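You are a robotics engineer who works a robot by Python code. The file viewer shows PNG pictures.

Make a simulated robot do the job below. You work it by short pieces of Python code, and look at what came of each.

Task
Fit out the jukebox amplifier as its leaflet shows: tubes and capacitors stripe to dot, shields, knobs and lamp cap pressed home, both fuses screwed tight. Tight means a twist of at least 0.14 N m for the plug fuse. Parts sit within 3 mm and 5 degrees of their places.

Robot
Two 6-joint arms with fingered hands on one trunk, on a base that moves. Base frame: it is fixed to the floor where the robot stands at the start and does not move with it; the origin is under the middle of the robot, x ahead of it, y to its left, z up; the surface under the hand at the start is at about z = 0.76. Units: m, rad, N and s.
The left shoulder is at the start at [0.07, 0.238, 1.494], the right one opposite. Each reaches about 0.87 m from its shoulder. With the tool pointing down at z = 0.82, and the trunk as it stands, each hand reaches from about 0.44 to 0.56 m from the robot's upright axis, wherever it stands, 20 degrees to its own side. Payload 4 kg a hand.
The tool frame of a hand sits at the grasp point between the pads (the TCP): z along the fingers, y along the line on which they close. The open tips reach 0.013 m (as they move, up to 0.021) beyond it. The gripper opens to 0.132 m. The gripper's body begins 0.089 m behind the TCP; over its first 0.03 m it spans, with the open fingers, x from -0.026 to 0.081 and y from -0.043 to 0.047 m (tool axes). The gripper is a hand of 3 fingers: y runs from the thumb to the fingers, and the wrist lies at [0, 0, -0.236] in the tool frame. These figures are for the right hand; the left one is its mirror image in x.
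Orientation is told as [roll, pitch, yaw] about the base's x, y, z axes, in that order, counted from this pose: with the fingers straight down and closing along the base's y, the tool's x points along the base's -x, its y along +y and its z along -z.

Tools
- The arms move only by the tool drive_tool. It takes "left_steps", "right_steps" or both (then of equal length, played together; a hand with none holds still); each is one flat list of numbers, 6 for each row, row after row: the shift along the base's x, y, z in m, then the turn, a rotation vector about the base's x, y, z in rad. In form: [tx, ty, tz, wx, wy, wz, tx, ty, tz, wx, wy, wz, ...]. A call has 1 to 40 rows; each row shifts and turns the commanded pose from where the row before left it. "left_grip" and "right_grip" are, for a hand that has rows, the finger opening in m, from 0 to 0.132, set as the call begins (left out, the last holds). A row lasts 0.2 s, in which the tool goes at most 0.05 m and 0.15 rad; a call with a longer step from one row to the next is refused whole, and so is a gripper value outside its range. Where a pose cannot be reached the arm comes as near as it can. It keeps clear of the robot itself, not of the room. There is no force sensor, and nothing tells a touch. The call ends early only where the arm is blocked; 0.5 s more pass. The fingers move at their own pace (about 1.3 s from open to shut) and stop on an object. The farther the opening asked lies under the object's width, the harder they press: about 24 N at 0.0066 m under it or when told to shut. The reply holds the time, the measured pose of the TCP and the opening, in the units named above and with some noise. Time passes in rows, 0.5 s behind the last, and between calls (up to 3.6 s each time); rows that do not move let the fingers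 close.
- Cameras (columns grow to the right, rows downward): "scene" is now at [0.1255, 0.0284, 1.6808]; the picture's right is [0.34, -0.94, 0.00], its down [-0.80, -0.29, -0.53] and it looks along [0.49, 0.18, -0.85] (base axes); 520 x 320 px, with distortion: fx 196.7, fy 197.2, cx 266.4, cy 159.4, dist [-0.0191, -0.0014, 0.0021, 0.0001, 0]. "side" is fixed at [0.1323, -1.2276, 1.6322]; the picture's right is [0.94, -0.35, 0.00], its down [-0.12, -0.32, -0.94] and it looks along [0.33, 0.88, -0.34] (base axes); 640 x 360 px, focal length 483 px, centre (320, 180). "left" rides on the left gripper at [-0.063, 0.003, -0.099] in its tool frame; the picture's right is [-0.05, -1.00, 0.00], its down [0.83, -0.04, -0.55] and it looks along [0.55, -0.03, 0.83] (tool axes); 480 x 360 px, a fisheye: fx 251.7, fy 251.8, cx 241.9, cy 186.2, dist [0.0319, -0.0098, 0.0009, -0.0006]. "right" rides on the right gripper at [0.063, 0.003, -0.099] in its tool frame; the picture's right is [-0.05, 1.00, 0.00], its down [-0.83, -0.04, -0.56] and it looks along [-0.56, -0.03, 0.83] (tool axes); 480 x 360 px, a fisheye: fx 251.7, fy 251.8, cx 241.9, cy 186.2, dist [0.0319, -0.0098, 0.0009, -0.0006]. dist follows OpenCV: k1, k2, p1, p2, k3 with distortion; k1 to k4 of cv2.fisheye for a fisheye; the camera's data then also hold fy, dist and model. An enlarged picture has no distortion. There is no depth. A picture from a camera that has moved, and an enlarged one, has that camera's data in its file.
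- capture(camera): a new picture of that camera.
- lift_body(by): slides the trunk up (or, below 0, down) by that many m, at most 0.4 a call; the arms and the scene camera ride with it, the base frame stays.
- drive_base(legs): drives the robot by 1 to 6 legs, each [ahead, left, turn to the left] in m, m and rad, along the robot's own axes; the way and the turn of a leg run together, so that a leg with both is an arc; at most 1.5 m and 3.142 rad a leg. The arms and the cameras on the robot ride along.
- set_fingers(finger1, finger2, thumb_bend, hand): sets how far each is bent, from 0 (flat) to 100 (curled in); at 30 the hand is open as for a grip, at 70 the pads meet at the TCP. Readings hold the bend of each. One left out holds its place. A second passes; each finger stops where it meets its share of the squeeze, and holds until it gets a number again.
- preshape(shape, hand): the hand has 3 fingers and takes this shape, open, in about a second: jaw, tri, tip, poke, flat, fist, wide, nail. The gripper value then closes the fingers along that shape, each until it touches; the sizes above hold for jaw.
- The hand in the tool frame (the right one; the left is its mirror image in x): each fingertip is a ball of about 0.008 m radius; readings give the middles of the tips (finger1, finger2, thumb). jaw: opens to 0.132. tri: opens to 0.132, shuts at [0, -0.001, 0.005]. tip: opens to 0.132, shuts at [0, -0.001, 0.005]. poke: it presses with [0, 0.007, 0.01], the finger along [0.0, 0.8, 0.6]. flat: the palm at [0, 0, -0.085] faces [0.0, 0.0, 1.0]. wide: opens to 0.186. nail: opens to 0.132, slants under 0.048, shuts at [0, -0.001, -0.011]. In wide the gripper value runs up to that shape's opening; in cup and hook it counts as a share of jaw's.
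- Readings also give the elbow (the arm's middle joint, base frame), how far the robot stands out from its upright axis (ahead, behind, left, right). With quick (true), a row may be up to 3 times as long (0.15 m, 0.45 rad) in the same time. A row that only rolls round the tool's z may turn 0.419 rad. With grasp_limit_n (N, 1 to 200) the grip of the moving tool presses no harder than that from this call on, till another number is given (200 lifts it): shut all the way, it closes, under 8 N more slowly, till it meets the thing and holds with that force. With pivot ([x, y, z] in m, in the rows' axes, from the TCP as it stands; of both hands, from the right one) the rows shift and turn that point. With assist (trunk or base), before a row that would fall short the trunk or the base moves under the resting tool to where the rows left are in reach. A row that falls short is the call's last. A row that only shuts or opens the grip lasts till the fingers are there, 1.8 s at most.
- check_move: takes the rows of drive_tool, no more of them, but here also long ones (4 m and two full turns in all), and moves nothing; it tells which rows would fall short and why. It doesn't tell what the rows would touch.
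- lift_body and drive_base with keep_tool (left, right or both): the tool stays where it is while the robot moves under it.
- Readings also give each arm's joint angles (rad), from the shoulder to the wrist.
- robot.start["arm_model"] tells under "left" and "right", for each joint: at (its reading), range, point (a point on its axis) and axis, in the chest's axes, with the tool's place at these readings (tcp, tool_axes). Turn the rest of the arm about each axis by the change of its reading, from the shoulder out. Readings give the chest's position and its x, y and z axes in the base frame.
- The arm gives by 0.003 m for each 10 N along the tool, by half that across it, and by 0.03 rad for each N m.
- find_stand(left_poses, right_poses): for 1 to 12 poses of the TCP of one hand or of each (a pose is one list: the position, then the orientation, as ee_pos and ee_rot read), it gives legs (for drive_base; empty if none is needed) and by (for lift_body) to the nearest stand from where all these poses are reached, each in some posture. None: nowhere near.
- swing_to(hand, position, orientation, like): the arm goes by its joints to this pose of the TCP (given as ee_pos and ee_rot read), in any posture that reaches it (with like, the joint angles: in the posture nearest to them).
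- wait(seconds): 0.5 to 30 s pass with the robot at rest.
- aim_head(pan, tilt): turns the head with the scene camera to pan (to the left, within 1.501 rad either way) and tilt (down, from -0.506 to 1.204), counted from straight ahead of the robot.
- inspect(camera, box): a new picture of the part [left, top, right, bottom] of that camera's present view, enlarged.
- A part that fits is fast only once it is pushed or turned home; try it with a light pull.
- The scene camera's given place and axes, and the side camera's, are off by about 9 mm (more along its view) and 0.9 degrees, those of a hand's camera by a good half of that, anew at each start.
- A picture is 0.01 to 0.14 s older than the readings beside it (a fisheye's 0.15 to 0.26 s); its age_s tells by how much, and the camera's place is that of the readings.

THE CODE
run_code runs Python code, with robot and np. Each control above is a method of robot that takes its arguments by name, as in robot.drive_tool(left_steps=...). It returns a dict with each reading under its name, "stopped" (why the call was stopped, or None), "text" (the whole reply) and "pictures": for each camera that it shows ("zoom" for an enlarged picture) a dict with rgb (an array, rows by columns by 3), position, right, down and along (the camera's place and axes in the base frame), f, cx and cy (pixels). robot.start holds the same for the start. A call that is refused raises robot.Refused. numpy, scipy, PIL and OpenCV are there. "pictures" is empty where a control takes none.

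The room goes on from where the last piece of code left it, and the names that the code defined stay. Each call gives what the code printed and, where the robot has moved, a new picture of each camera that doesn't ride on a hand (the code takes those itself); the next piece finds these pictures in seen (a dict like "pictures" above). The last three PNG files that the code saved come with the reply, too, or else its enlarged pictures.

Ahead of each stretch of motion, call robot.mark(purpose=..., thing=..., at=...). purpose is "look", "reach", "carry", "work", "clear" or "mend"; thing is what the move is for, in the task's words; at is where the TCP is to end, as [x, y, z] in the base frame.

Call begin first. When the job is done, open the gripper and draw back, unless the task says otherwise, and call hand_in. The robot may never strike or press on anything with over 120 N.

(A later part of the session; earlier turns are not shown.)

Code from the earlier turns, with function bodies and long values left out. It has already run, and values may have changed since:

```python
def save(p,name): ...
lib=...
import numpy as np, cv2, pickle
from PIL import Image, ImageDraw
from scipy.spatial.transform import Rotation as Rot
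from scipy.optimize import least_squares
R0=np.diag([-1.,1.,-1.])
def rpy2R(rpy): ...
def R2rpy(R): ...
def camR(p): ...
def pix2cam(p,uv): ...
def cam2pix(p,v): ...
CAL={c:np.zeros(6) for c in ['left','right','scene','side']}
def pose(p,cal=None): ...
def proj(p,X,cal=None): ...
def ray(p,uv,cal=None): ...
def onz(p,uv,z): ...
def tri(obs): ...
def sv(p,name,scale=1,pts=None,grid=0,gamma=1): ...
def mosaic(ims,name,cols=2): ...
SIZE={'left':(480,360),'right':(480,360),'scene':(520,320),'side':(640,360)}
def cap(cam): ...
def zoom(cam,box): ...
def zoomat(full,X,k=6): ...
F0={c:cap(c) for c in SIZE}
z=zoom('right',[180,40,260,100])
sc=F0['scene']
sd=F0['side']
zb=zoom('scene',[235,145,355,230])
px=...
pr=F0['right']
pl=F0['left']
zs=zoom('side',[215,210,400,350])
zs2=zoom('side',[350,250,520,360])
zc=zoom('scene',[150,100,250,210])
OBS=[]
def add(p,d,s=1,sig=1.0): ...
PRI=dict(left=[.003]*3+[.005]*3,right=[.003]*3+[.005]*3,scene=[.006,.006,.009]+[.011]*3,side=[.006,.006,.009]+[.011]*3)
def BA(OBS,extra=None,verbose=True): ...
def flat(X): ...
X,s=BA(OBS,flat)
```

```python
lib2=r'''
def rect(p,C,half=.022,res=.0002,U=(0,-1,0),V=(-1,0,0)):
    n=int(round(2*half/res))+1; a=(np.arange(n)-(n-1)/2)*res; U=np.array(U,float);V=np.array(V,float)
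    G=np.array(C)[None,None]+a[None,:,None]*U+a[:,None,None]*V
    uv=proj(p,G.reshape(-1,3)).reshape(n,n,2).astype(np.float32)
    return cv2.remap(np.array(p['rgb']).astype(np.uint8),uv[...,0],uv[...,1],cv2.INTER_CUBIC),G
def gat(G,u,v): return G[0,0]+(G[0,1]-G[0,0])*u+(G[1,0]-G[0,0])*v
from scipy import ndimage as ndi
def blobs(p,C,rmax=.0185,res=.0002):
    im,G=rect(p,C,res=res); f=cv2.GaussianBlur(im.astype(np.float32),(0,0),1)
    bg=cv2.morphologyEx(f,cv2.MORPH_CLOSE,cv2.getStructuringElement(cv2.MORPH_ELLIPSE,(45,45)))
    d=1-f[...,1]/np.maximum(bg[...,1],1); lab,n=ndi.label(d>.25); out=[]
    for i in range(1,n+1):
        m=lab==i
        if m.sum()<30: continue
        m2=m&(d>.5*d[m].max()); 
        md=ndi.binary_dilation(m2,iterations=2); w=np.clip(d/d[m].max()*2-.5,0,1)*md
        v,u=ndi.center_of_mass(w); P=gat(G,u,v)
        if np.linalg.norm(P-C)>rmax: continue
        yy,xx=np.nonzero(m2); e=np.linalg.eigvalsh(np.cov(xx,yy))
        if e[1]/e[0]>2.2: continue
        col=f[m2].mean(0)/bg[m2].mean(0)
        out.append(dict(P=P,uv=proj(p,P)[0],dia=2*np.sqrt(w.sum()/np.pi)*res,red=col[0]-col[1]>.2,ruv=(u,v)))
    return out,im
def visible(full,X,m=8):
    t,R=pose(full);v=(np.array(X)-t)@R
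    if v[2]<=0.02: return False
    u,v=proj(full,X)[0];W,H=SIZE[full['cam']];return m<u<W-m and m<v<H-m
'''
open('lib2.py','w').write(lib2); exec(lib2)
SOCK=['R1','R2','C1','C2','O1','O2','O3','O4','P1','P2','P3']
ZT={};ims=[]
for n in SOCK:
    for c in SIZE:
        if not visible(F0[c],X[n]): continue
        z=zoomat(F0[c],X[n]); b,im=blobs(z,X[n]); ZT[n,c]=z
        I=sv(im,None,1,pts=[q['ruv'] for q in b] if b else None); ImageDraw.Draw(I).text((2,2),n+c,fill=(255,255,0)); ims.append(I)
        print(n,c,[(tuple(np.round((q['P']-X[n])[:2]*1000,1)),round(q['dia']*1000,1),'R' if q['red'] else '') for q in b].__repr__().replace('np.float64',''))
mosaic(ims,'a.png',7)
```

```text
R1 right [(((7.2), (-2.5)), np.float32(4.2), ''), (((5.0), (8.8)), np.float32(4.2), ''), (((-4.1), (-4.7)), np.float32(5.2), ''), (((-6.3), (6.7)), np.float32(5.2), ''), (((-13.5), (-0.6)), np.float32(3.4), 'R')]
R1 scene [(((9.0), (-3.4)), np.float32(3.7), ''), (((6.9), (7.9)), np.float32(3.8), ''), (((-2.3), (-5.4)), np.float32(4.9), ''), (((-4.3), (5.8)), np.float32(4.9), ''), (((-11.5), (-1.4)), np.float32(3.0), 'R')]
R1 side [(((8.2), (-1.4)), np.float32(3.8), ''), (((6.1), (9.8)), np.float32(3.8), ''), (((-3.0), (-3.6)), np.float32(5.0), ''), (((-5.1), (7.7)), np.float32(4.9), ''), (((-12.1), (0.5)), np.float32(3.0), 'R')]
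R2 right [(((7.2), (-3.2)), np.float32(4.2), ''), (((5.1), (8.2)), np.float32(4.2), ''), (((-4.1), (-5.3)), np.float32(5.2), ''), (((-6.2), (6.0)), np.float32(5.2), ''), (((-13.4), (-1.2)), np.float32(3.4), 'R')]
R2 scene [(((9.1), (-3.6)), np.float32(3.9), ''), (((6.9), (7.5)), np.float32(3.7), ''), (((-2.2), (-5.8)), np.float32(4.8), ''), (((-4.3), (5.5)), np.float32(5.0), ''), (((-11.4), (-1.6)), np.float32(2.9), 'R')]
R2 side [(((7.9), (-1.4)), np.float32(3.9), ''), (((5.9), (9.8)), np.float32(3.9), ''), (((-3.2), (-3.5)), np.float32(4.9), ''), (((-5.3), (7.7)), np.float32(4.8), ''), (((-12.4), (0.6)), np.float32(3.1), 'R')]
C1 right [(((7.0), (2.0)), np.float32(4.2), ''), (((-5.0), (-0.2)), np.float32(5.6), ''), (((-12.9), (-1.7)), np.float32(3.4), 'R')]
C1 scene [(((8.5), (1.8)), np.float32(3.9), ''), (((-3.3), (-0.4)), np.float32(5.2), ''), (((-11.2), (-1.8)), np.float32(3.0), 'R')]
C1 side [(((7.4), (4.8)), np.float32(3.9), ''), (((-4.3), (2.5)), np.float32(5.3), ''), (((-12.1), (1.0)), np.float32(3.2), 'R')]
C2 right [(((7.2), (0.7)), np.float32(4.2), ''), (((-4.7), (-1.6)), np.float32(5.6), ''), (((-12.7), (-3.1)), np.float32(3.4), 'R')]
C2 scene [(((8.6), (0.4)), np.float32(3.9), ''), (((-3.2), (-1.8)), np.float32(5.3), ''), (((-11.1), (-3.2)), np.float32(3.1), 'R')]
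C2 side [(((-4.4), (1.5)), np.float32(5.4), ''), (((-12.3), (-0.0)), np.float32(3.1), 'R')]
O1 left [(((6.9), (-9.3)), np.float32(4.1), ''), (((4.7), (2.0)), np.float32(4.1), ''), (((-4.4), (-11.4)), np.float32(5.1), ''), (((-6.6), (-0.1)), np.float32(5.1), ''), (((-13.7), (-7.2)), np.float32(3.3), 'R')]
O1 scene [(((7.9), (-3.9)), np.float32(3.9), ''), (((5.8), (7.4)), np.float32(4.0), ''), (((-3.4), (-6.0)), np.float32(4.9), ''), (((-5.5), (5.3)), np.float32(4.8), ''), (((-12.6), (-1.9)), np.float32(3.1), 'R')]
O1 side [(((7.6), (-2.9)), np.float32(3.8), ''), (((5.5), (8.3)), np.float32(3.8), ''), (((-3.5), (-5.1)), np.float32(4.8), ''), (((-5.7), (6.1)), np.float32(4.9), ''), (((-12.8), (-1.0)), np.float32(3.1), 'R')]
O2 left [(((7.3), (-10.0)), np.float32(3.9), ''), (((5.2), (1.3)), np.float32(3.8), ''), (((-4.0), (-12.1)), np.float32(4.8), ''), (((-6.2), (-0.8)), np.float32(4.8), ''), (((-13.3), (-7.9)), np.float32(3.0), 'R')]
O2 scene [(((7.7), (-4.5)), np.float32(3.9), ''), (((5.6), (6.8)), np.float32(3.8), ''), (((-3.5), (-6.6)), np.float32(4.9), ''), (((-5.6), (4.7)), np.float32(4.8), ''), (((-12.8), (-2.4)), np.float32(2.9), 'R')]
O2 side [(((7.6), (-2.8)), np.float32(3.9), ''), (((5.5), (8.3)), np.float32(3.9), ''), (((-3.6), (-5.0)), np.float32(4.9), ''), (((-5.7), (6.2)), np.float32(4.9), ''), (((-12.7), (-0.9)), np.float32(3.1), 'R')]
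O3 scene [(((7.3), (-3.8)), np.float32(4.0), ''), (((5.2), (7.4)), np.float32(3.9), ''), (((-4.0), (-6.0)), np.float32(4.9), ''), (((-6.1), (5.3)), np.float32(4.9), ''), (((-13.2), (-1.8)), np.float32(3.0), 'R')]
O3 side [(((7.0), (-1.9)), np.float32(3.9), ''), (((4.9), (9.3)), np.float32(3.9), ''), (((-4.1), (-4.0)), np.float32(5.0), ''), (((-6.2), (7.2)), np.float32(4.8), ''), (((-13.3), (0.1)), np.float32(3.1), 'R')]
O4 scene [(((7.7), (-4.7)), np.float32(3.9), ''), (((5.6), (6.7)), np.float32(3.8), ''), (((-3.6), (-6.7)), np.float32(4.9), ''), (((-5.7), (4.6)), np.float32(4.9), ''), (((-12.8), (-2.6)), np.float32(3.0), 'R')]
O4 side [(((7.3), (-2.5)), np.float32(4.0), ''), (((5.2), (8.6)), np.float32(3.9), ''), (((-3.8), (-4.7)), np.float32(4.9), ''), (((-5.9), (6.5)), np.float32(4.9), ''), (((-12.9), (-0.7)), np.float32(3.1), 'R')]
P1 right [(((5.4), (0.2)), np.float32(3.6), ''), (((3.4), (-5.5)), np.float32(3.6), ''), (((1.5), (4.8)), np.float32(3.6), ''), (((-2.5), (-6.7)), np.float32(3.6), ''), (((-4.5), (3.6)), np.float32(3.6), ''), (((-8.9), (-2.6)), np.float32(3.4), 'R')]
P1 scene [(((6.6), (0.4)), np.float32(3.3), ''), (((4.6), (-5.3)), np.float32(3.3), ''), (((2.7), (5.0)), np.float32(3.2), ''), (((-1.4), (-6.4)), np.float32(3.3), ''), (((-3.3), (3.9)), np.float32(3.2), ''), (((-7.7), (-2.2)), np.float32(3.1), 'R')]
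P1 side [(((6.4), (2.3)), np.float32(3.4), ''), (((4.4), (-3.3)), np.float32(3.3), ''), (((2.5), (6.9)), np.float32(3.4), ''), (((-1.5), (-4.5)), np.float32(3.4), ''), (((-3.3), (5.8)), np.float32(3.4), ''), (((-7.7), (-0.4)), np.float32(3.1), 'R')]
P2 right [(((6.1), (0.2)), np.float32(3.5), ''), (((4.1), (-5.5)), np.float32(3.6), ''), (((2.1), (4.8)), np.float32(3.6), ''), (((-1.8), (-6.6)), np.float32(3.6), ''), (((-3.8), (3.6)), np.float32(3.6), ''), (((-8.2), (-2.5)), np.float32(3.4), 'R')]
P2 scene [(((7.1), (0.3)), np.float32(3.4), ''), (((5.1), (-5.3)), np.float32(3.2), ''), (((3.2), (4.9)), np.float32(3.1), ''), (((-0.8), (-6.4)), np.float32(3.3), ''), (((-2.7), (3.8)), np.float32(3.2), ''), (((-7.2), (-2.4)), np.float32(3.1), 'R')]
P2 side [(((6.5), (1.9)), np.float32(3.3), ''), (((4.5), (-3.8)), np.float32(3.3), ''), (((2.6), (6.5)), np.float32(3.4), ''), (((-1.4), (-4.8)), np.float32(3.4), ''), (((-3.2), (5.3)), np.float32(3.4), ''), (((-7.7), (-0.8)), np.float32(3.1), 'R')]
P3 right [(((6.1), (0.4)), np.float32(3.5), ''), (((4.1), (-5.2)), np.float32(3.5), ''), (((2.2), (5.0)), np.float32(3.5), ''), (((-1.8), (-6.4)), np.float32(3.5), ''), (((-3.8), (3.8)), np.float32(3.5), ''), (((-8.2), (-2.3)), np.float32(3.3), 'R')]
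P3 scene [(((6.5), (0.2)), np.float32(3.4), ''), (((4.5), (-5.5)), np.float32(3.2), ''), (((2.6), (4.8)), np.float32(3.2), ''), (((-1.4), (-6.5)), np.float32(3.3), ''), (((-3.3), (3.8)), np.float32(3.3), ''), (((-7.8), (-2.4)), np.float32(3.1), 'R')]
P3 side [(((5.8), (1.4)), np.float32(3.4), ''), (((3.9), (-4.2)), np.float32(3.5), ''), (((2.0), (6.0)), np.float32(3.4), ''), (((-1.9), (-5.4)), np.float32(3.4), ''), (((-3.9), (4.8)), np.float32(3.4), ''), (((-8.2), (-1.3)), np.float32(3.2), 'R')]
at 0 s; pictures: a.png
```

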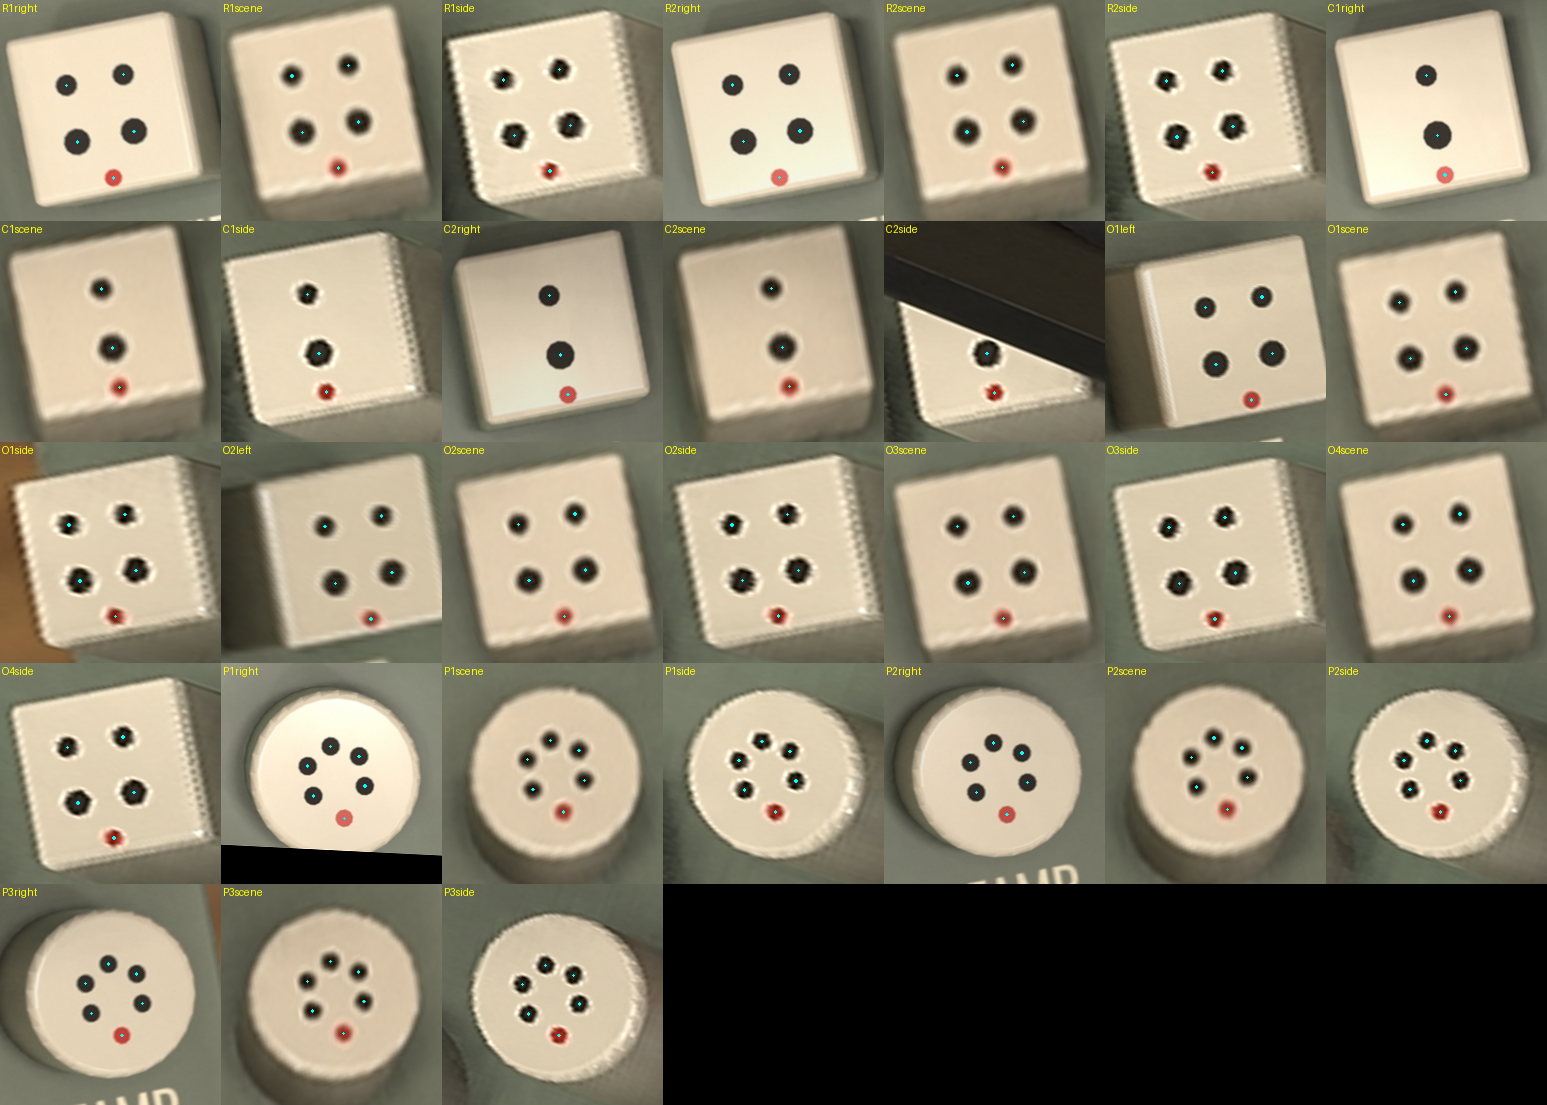

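```python
def sockobs(z,n,C):
    b,im=blobs(z,C); h=[q for q in b if not q['red']]; r=[q for q in b if q['red']]
    need={'R':4,'O':4,'C':2,'P':5}[n[0]]; out=[]
    if len(h)==need: out.append((z,n,proj(z,np.mean([q['P'] for q in h],0))[0],.3))
    if len(r)==1: out.append((z,n+'d',r[0]['uv'],.5))
    return out
OB2=[]
for (n,c),z in ZT.items(): OB2+=sockobs(z,n,X[n])
def discobs(z,C,n,res=.0002):
    im,G=rect(z,C,.02,res); return im,G
ims=[]
for n in ['F1','F2','fuseL','fuseR','knobL','knobR1','knobR2']:
    for c in SIZE:
        if not visible(F0[c],X[n]): continue
        z=zoomat(F0[c],X[n]); ZT[n,c]=z; im,G=rect(z,X[n],.025)
        I=sv(im,None,1,pts=[(125,125)]); ImageDraw.Draw(I).text((2,2),n+c,fill=(255,255,0)); ims.append(I)
mosaic(ims,'a.png',6)
def flat(X):
    g=[X[n][2] for n in X if n[0] in 'RCO' and n[1].isdigit()]; h=[X[n][2] for n in X if n[0] in 'P' and n[1].isdigit()]
    return np.r_[(np.array(g)-np.mean(g))/.0002,(np.array(h)-np.mean(h))/.0002]
X2,s=BA(OB2+[(p,n,uv,2*sg) for p,n,uv,sg in OBS if n not in SOCK],flat)
for n in X2: print(n,X2[n])
print(np.round(s.fun[:2*len(OB2)].reshape(-1,2),1).tolist())
```

```text
rms 0.22652170671884736
left [-0.0013  0.0002  0.0038 -0.0027 -0.0045  0.003 ]
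right [-0.0006  0.0023 -0.0003 -0.0039 -0.0027 -0.0025]
scene [ 0.0049  0.0015 -0.0037  0.0016 -0.0131  0.0154]
side [ 0.0013 -0.0067  0.005  -0.008  -0.0005  0.0019]
C1 [0.6033 0.0187 0.8546]
C1d [0.5896 0.0161 0.8546]
C2 [ 0.6144 -0.0401  0.8546]
C2d [ 0.6007 -0.0427  0.8546]
F1 [0.3955 0.2146 0.856 ]
F2 [0.409  0.1466 0.8554]
O1 [0.4777 0.2285 0.8546]
O1d [0.4639 0.2259 0.8546]
O2 [0.4906 0.1598 0.8546]
O2d [0.477  0.1573 0.8545]
O3 [0.5035 0.0912 0.8546]
O3d [0.4898 0.0886 0.8546]
O4 [0.5164 0.0226 0.8545]
O4d [0.5028 0.02   0.8545]
P1 [ 0.5292 -0.0389  0.8545]
P1d [ 0.5197 -0.0407  0.8545]
P2 [ 0.5398 -0.0948  0.8545]
P2d [ 0.5303 -0.0966  0.8545]
P3 [ 0.5503 -0.1505  0.8544]
P3d [ 0.5408 -0.1523  0.8545]
R1 [0.5802 0.1413 0.8546]
R1d [0.5665 0.1387 0.8546]
R2 [0.5918 0.0794 0.8546]
R2d [0.5781 0.0769 0.8546]
fuseL [0.4303 0.602  0.8041]
fuseR [ 0.732  -0.0426  0.8047]
knobL [0.3297 0.6488 0.7923]
knobR1 [ 0.7404 -0.1278  0.7928]
knobR2 [ 0.9289 -0.0888  0.7916]
[[-0.0, -0.1], [-0.1, 0.0], [0.0, -0.4], [-0.0, -0.2], [-0.1, 0.1], [-0.3, 0.1], [-0.0, 0.1], [0.0, 0.1], [-0.2, 0.3], [0.0, 0.3], [-0.1, 0.1], [-0.1, 0.2], [0.1, -0.2], [0.1, -0.0], [0.3, -0.2], [0.3, -0.1], [0.5, 0.0], [0.0, 0.0], [-0.1, 0.1], [-0.0, -0.0], [-0.5, 0.1], [-0.3, 0.2], [0.3, -0.1], [-0.1, -0.3], [-0.0, -0.2], [0.1, 0.6], [-0.1, 0.4], [-0.1, -0.1], [0.1, -0.0], [0.0, 0.5], [0.1, 0.3], [0.0, -0.4], [0.0, -0.3], [0.1, 0.0], [0.0, -0.1], [0.1, -0.1], [-0.0, 0.0], [-0.1, -0.0], [0.0, 0.0], [0.2, -0.0], [0.2, -0.0], [-0.1, -0.2], [-0.1, -0.2], [0.1, -0.0], [0.0, 0.0], [0.3, -0.5], [0.3, -0.3], [-0.3, 0.2], [-0.4, 0.1], [-0.0, 0.1], [-0.0, 0.1], [-0.2, 0.5], [-0.2, 0.4], [-0.0, -0.1], [0.0, 0.0], [-0.0, -0.1], [-0.1, 0.1], [-0.1, 0.1], [-0.1, 0.0], [0.3, -0.2], [-0.1, -0.1]]
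at 0 s; pictures: a.png
```

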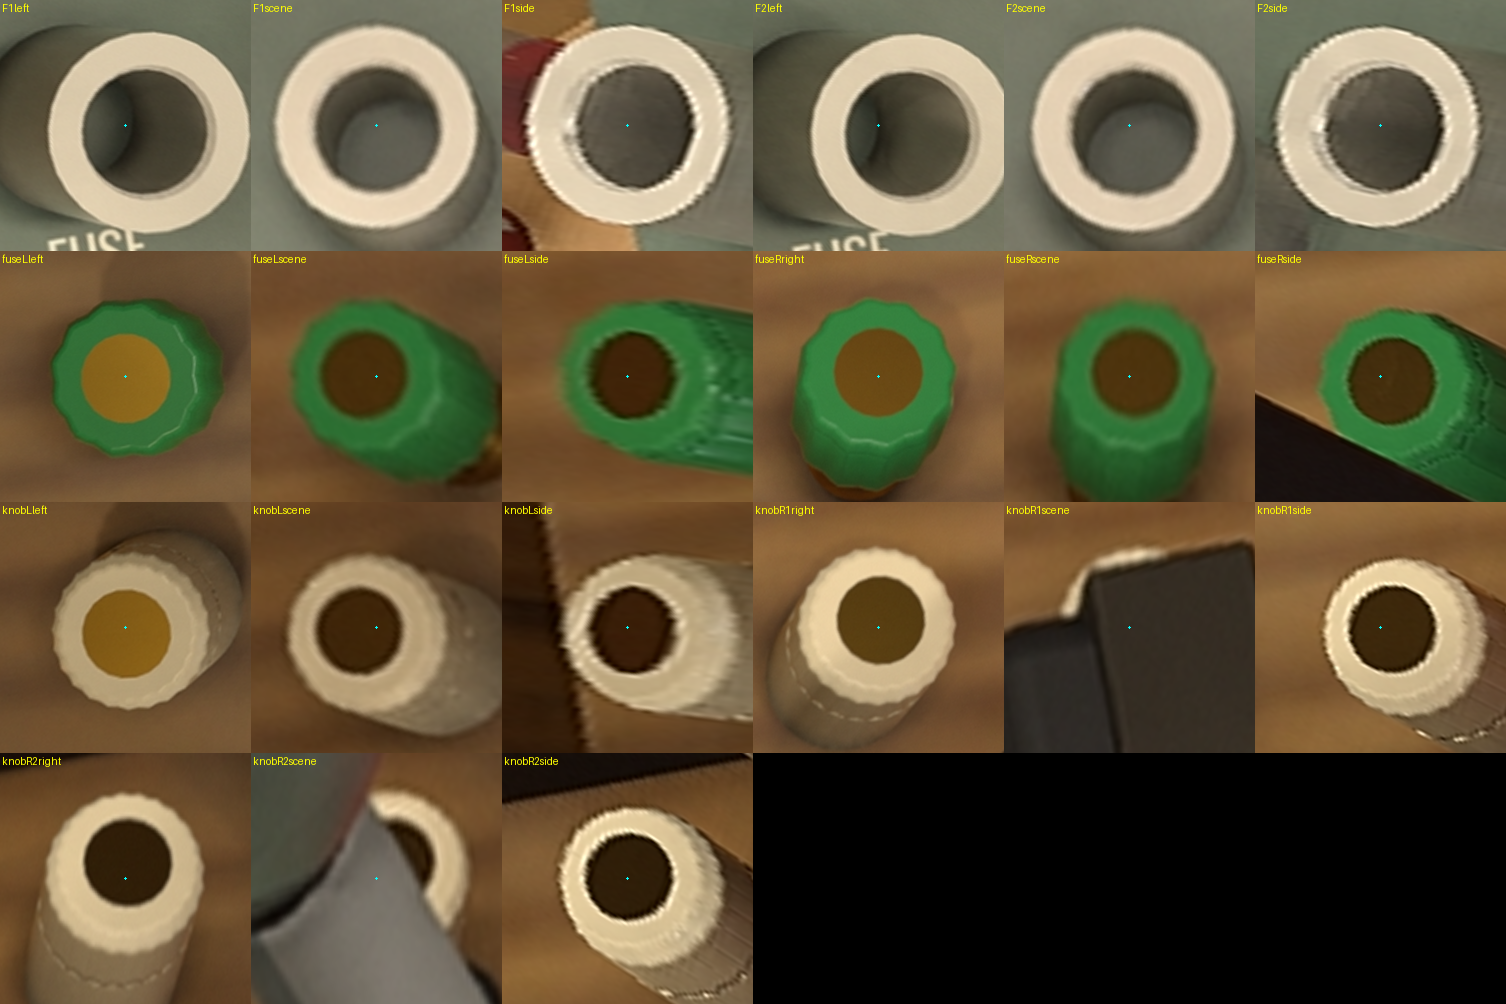

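```python
lib3=r'''
def circ(p,C,r,search=.003,sign=0,arc=(0,360),it=3,free_r=True):
    img=cv2.GaussianBlur(np.array(p['rgb']).astype(np.float32),(0,0),.7); C=np.array(C,float)
    th=np.radians(np.linspace(arc[0],arc[1],72,endpoint=False)); D=np.c_[np.cos(th),np.sin(th),0*th]
    for k in range(it):
        s=search if k==0 else min(search,.0012); a=np.arange(-s,s,.00005)+r
        G=C+a[None,:,None]*D[:,None,:]; uv=proj(p,G.reshape(-1,3)).reshape(len(th),-1,2)
        v=np.stack([ndi.map_coordinates(img[...,c],[uv[...,1],uv[...,0]],order=1,mode='nearest') for c in range(3)],-1)
        g=ndi.gaussian_filter1d(v,4,axis=1,order=1); m=np.linalg.norm(g,axis=2) if sign==0 else sign*g.sum(2)
        j=m.argmax(1); E=G[np.arange(len(th)),j,:2]
        f=lambda x: np.r_[np.linalg.norm(E-x[:2],axis=1)-x[2],(x[2]-r)*(0 if free_r else 100)]
        S=least_squares(f,np.r_[C[:2],r],loss='cauchy',f_scale=.0002,x_scale=.001); C[:2]=S.x[:2]; r=S.x[2]
    return C,r,np.median(abs(S.fun))
'''
open('lib3.py','w').write(lib3); exec(lib3)
OB3=[]
for (n,c),z in ZT.items():
    if n in SOCK or (n,c) in [('knobR1','scene'),('knobR2','scene')]: continue
    C,r,e=circ(z,X2[n],.02 if n[0]=='F' else .0088,.004 if n[0]=='F' else .003,sign=-1 if n[0]=='F' else 0)
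    print(n,c,(C-X2[n])*1000,round(r*1000,2),round(e*1000,2)); OB3.append((z,n,proj(z,C)[0],.5))
X,s=BA(OB2+OB3,flat)
for n in X:
    if n[-1]!='d':print(n,X[n])
sv(zoom('scene',[172,105,222,163]),'a.png',3,grid=20)
sv(zoom('side',[245,172,305,226]),'b.png',2.5,grid=20)
sv(zoom('side',[205,222,255,255]),'c.png',2,grid=20)
```

```text
F1 left [-1.3468 -3.4033  0.    ] 20.0 0.05
F1 scene [-0.0751 -1.2974  0.    ] 19.98 0.05
F1 side [-0.1694  2.3695  0.    ] 19.98 0.1
F2 left [-1.9095 -5.1909  0.    ] 20.08 0.05
F2 scene [-0.6645 -1.95    0.    ] 20.01 0.05
F2 side [-0.4995  2.5586  0.    ] 20.0 0.1
fuseL left [-0.0526  0.4236  0.    ] 8.9 0.0
fuseL scene [-0.1474  0.3354  0.    ] 8.74 0.1
fuseL side [-0.2564  1.0165  0.    ] 8.77 0.15
fuseR right [ 0.5426 -0.3129  0.    ] 8.83 0.01
fuseR scene [-0.265  -0.5398  0.    ] 8.69 0.05
fuseR side [ 0.1016 -1.7078  0.    ] 8.75 0.05
knobL left [-0.9128  0.499   0.    ] 8.82 0.01
knobL scene [-0.926   1.1429  0.    ] 8.66 0.09
knobL side [-1.3025  1.3393  0.    ] 8.72 0.11
knobR1 right [ 0.7889 -0.3167  0.    ] 8.76 0.0
knobR1 side [ 0.4042 -2.0543  0.    ] 8.74 0.05
knobR2 right [ 1.5549 -0.3086  0.    ] 8.73 0.05
knobR2 side [1.024  0.2321 0.    ] 8.75 0.09
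rms 0.19390831959890034
left [-0.001   0.0001  0.0035 -0.0038 -0.0054  0.0019]
right [-0.0003  0.0024 -0.0001 -0.0034 -0.0027 -0.0026]
scene [ 0.0049  0.0035 -0.0037  0.0037 -0.0134  0.0148]
side [ 0.0008 -0.0072  0.0043 -0.0082 -0.0002  0.0014]
C1 [0.6034 0.019  0.8544]
C2 [ 0.6145 -0.0398  0.8544]
F1 [0.3945 0.2131 0.8581]
F2 [0.4074 0.1444 0.8581]
O1 [0.4777 0.2287 0.8545]
O2 [0.4906 0.1601 0.8544]
O3 [0.5035 0.0914 0.8544]
O4 [0.5165 0.0229 0.8544]
P1 [ 0.5293 -0.0386  0.8543]
P2 [ 0.5399 -0.0945  0.8543]
P3 [ 0.5504 -0.1502  0.8543]
R1 [0.5803 0.1416 0.8544]
R2 [0.5919 0.0798 0.8545]
fuseL [0.43   0.6028 0.804 ]
fuseR [ 0.7331 -0.0427  0.8036]
knobL [0.3284 0.6498 0.7923]
knobR1 [ 0.7418 -0.1281  0.7916]
knobR2 [ 0.9301 -0.0886  0.7917]
at 0 s; pictures: a.png, b.png, c.png
```

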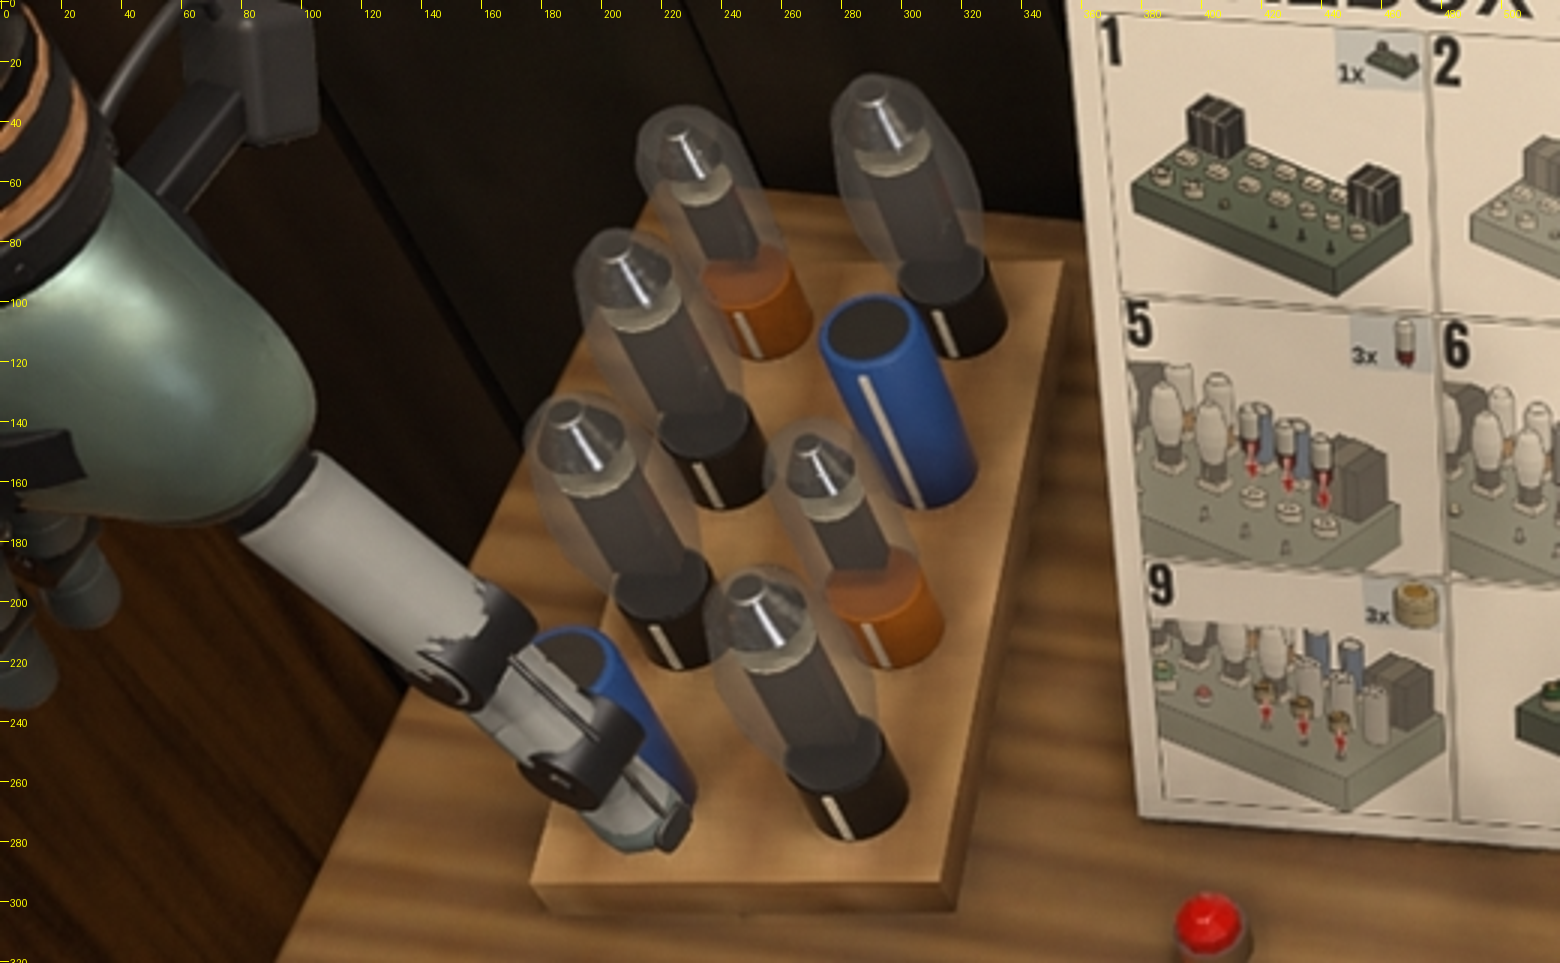

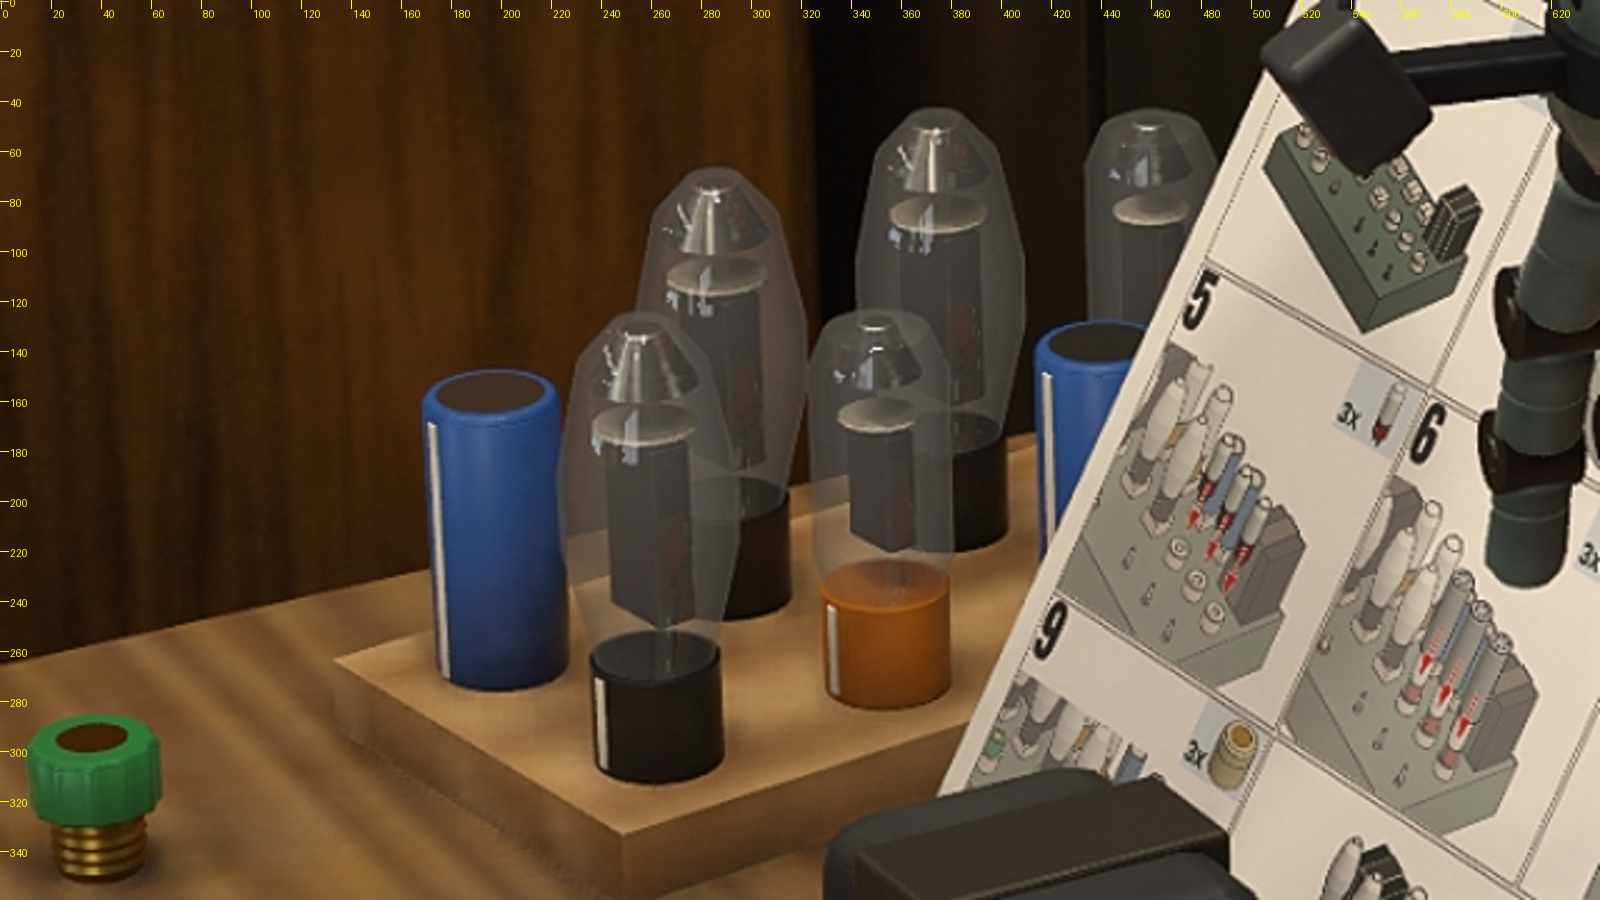

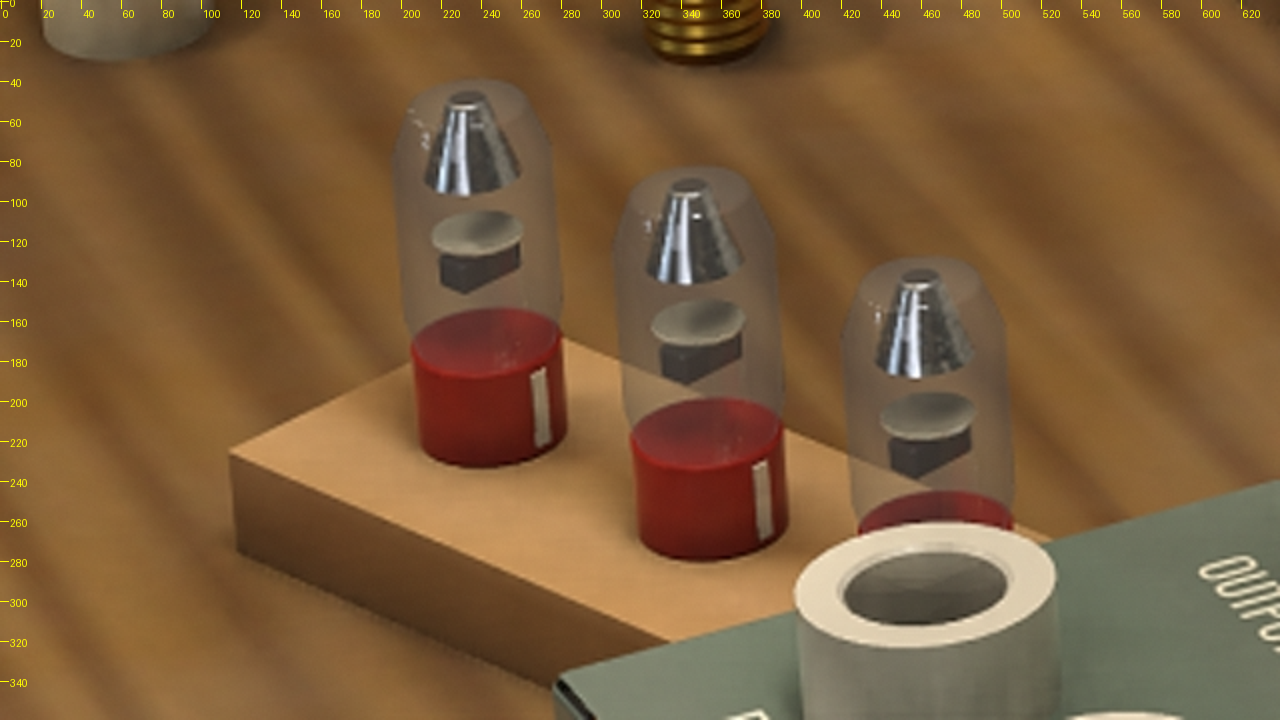

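```python
A=zoom('scene',[172,105,222,163]);B=zoom('side',[245,172,305,226]);Cc=zoom('side',[205,222,255,255])
def q(uv,s): return (np.array(uv,float)+.5)/s-.5
T={}
for n,a,b in [('rackNL',(531,880),(335,659)),('rackNR',(941,880),(624,834)),
   ('t_o_r0',(747,589),(643,328)),('t_r_r1',(809,443),(873,320)),('t_c_r2',(867,327),(1100,343)),('t_o_l1',(569,411),(712,184)),('t_o_l2',(615,252),(935,124)),('t_r_l3',(679,128),(1149,122)),('t_c_l0',(566,660),(490,392)),
   ('s_o_r0_bot',(846,837),(602,767)),('s_o_r0_top',(828,797),(599,679)),('s_r_r1_bot',(884,666),(836,694)),('s_r_r1_top',(867,625),(831,606)),('s_c_top',(864,378),(1047,374))]:
    T[n],e=tri([(A,q(a,3)),(B,q(b,2.5))]); print(n,T[n],e*1000)
zr=T['rackNR'][2]
print('rackFR',onz(A,q((1063,261),3),zr))
print('r3',onz(A,q((873,97),3),T['t_o_r0'][2]))
D=zoom('scene',[196,176,244,208]);sv(D,'a.png',2.5,grid=20)
E=zoom('left',[250,30,370,120]);sv(E,'b.png',2.5,grid=20)
G=zoom('side',[420,260,510,340]);sv(G,'c.png',2,grid=20)
```

```text
rackNL [0.5031 0.6611 0.7892] [0.0682 0.0682]
rackNR [0.5466 0.5326 0.7893] [0.0279 0.0279]
t_o_r0 [0.5664 0.5735 0.9045] [0.427 0.427]
t_r_r1 [0.6311 0.5945 0.8902] [0.4127 0.4127]
t_c_r2 [0.6981 0.6194 0.8651] [0.4076 0.4076]
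t_o_l1 [0.6082 0.6616 0.906 ] [0.6017 0.6017]
t_o_l2 [0.6737 0.6852 0.905 ] [0.486 0.486]
t_r_l3 [0.74   0.7072 0.8899] [0.4424 0.4424]
t_c_l0 [0.5435 0.6398 0.8664] [1.2013 1.2013]
s_o_r0_bot [0.5507 0.5699 0.7906] [0.1387 0.1387]
s_o_r0_top [0.5505 0.5679 0.8155] [0.1555 0.1555]
s_r_r1_bot [0.6172 0.5928 0.79  ] [0.1289 0.1289]
s_r_r1_top [0.6161 0.5901 0.8157] [0.0565 0.0565]
s_c_top [0.681  0.6122 0.8613] [0.1367 0.1367]
rackFR [0.804  0.6214 0.7893]
r3 [0.7625 0.6398 0.9045]
at 0 s; pictures: a.png, b.png, c.png
```

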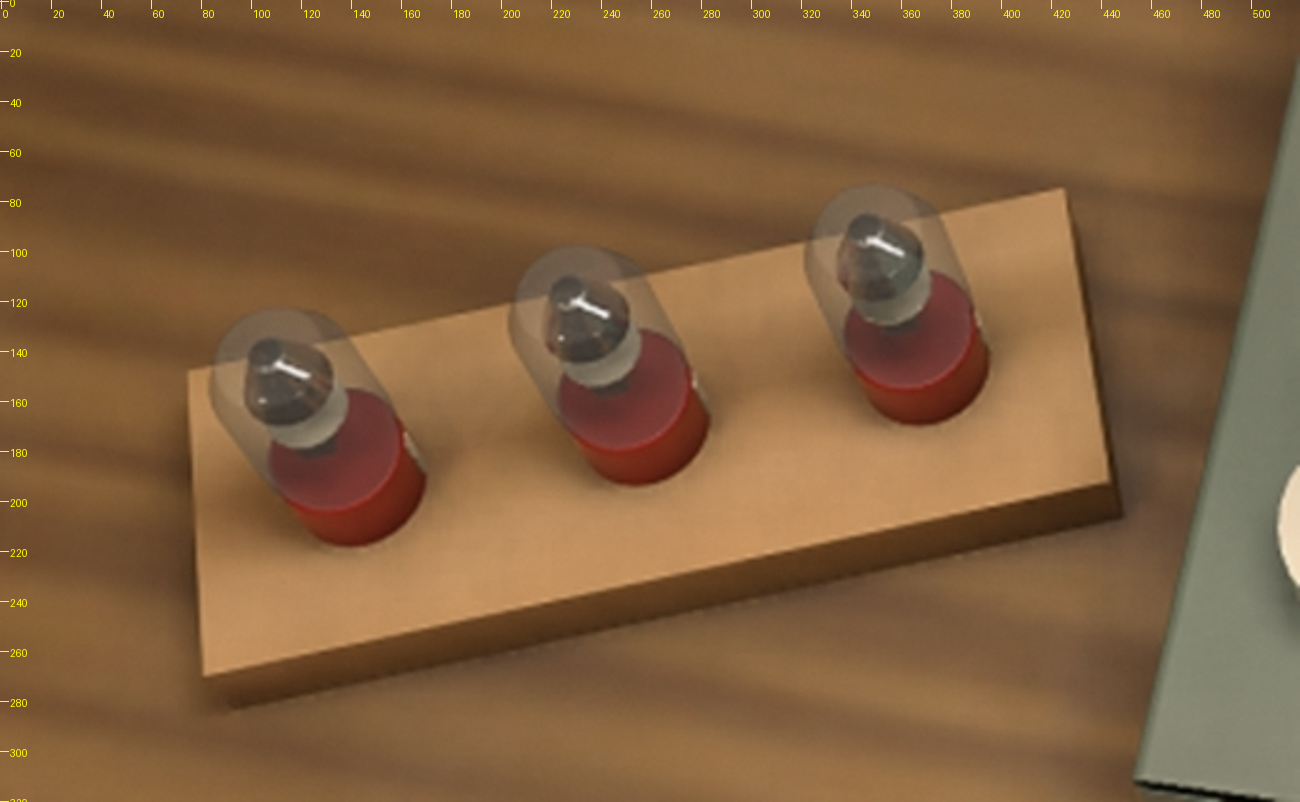

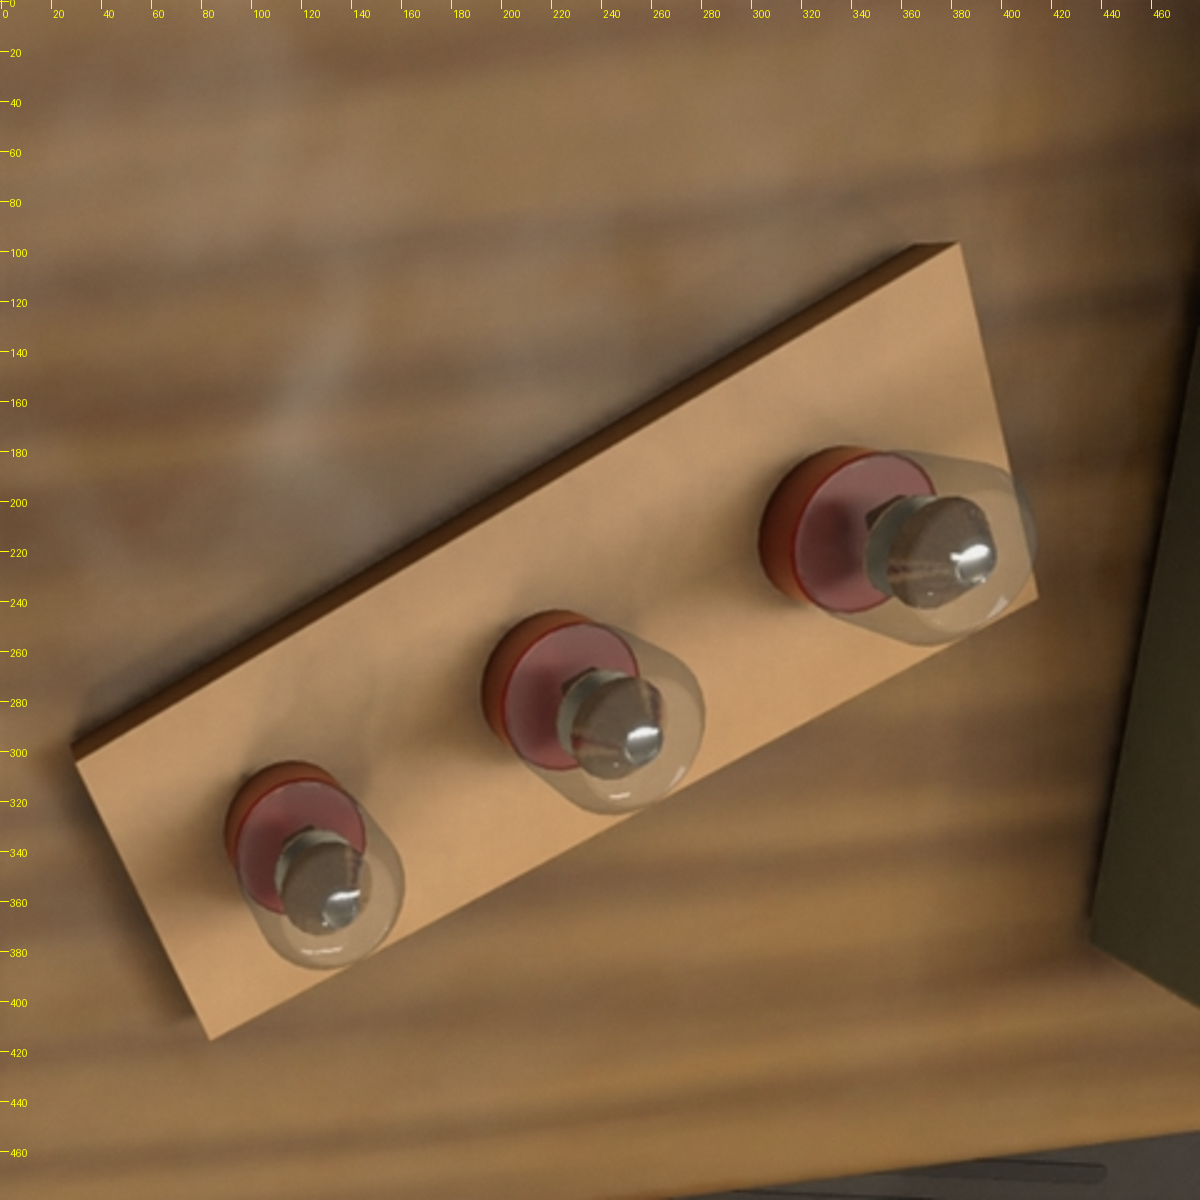

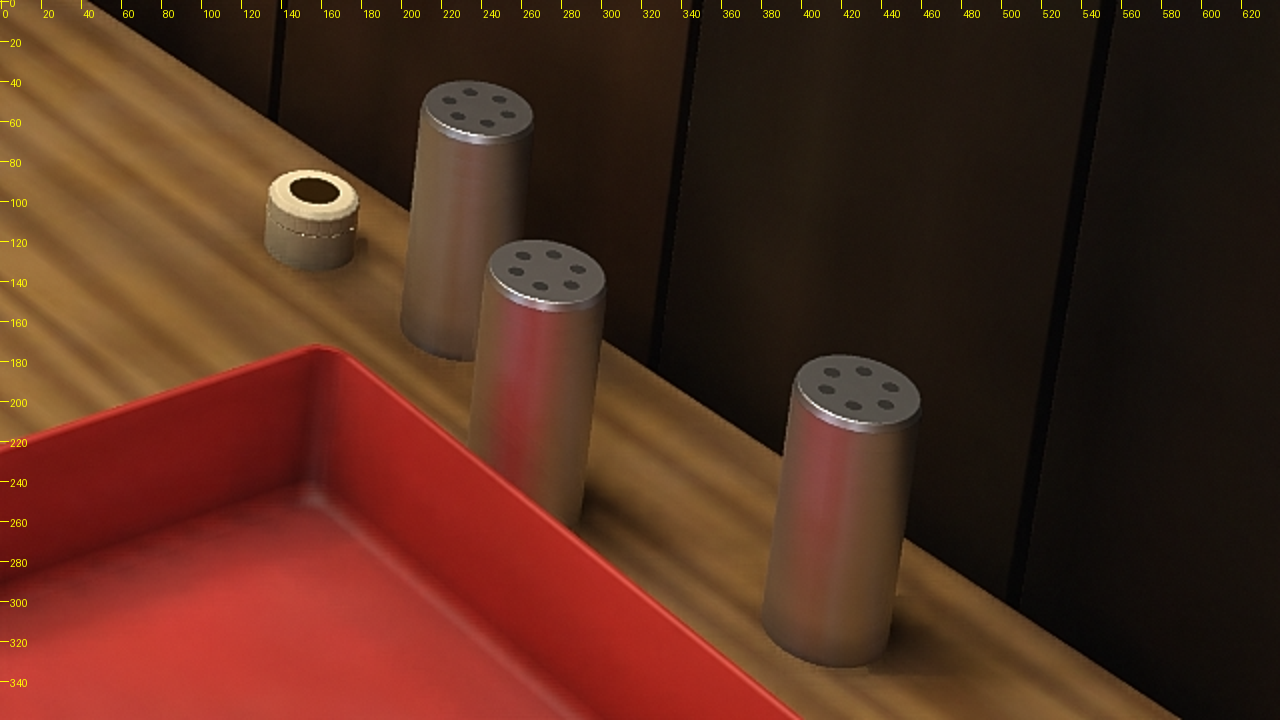

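```python
for n,obs in [('r2a',[(D,q((188,371),2.5)),(E,q((75,763),2.5))]),('r2b',[(D,q((203,676),2.5)),(E,q((210,1040),2.5)),(Cc,q((229,452),2))]),('r2c',[(D,q((1109,482),2.5)),(E,q((1038,597),2.5))]),('r2d',[(D,q((1065,188),2.5)),(E,q((960,243),2.5))]),
  ('r2b_low',[(D,q((232,709),2.5)),(Cc,q((237,551),2))]),
  ('p0',[(D,q((265,353),2.5)),(E,q((343,907),2.5)),(Cc,q((467,98),2))]),('p1',[(D,q((567,291),2.5)),(E,q((644,746),2.5)),(Cc,q((689,186),2))]),('p2',[(D,q((866,227),2.5)),(E,q((976,562),2.5)),(Cc,q((921,276),2))]),
  ('chNL',[(D,q((1135,778),2.5)),(Cc,q((556,674),2))])]:
    T[n],e=tri(obs); print(n,T[n],e*1000)
sv(zoom('right',[100,205,230,290]),'a.png',2,grid=20)
H=zoom('scene',[212,92,308,166]); 
sv(F0['scene'],'b.png',3,grid=20); sv(F0['side'],'c.png',2.5,grid=20)
```

```text
r2a [0.3695 0.4639 0.7882] [0.1857 0.1857]
r2b [0.3158 0.4303 0.788 ] [0.0992 0.1263 0.167 ]
r2c [0.4073 0.2835 0.7879] [0.1242 0.1242]
r2d [0.4611 0.3168 0.7881] [0.1404 0.1404]
r2b_low [0.3159 0.4307 0.7687] [0.0628 0.0628]
p0 [0.3595 0.4199 0.8526] [0.364  0.2547 0.2014]
p1 [0.3882 0.3735 0.8525] [0.2008 0.3625 0.3086]
p2 [0.4177 0.3271 0.8524] [0.1424 0.2956 0.182 ]
chNL [0.3421 0.2425 0.8373] [0.223 0.223]
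at 0 s; pictures: a.png, b.png, c.png
```

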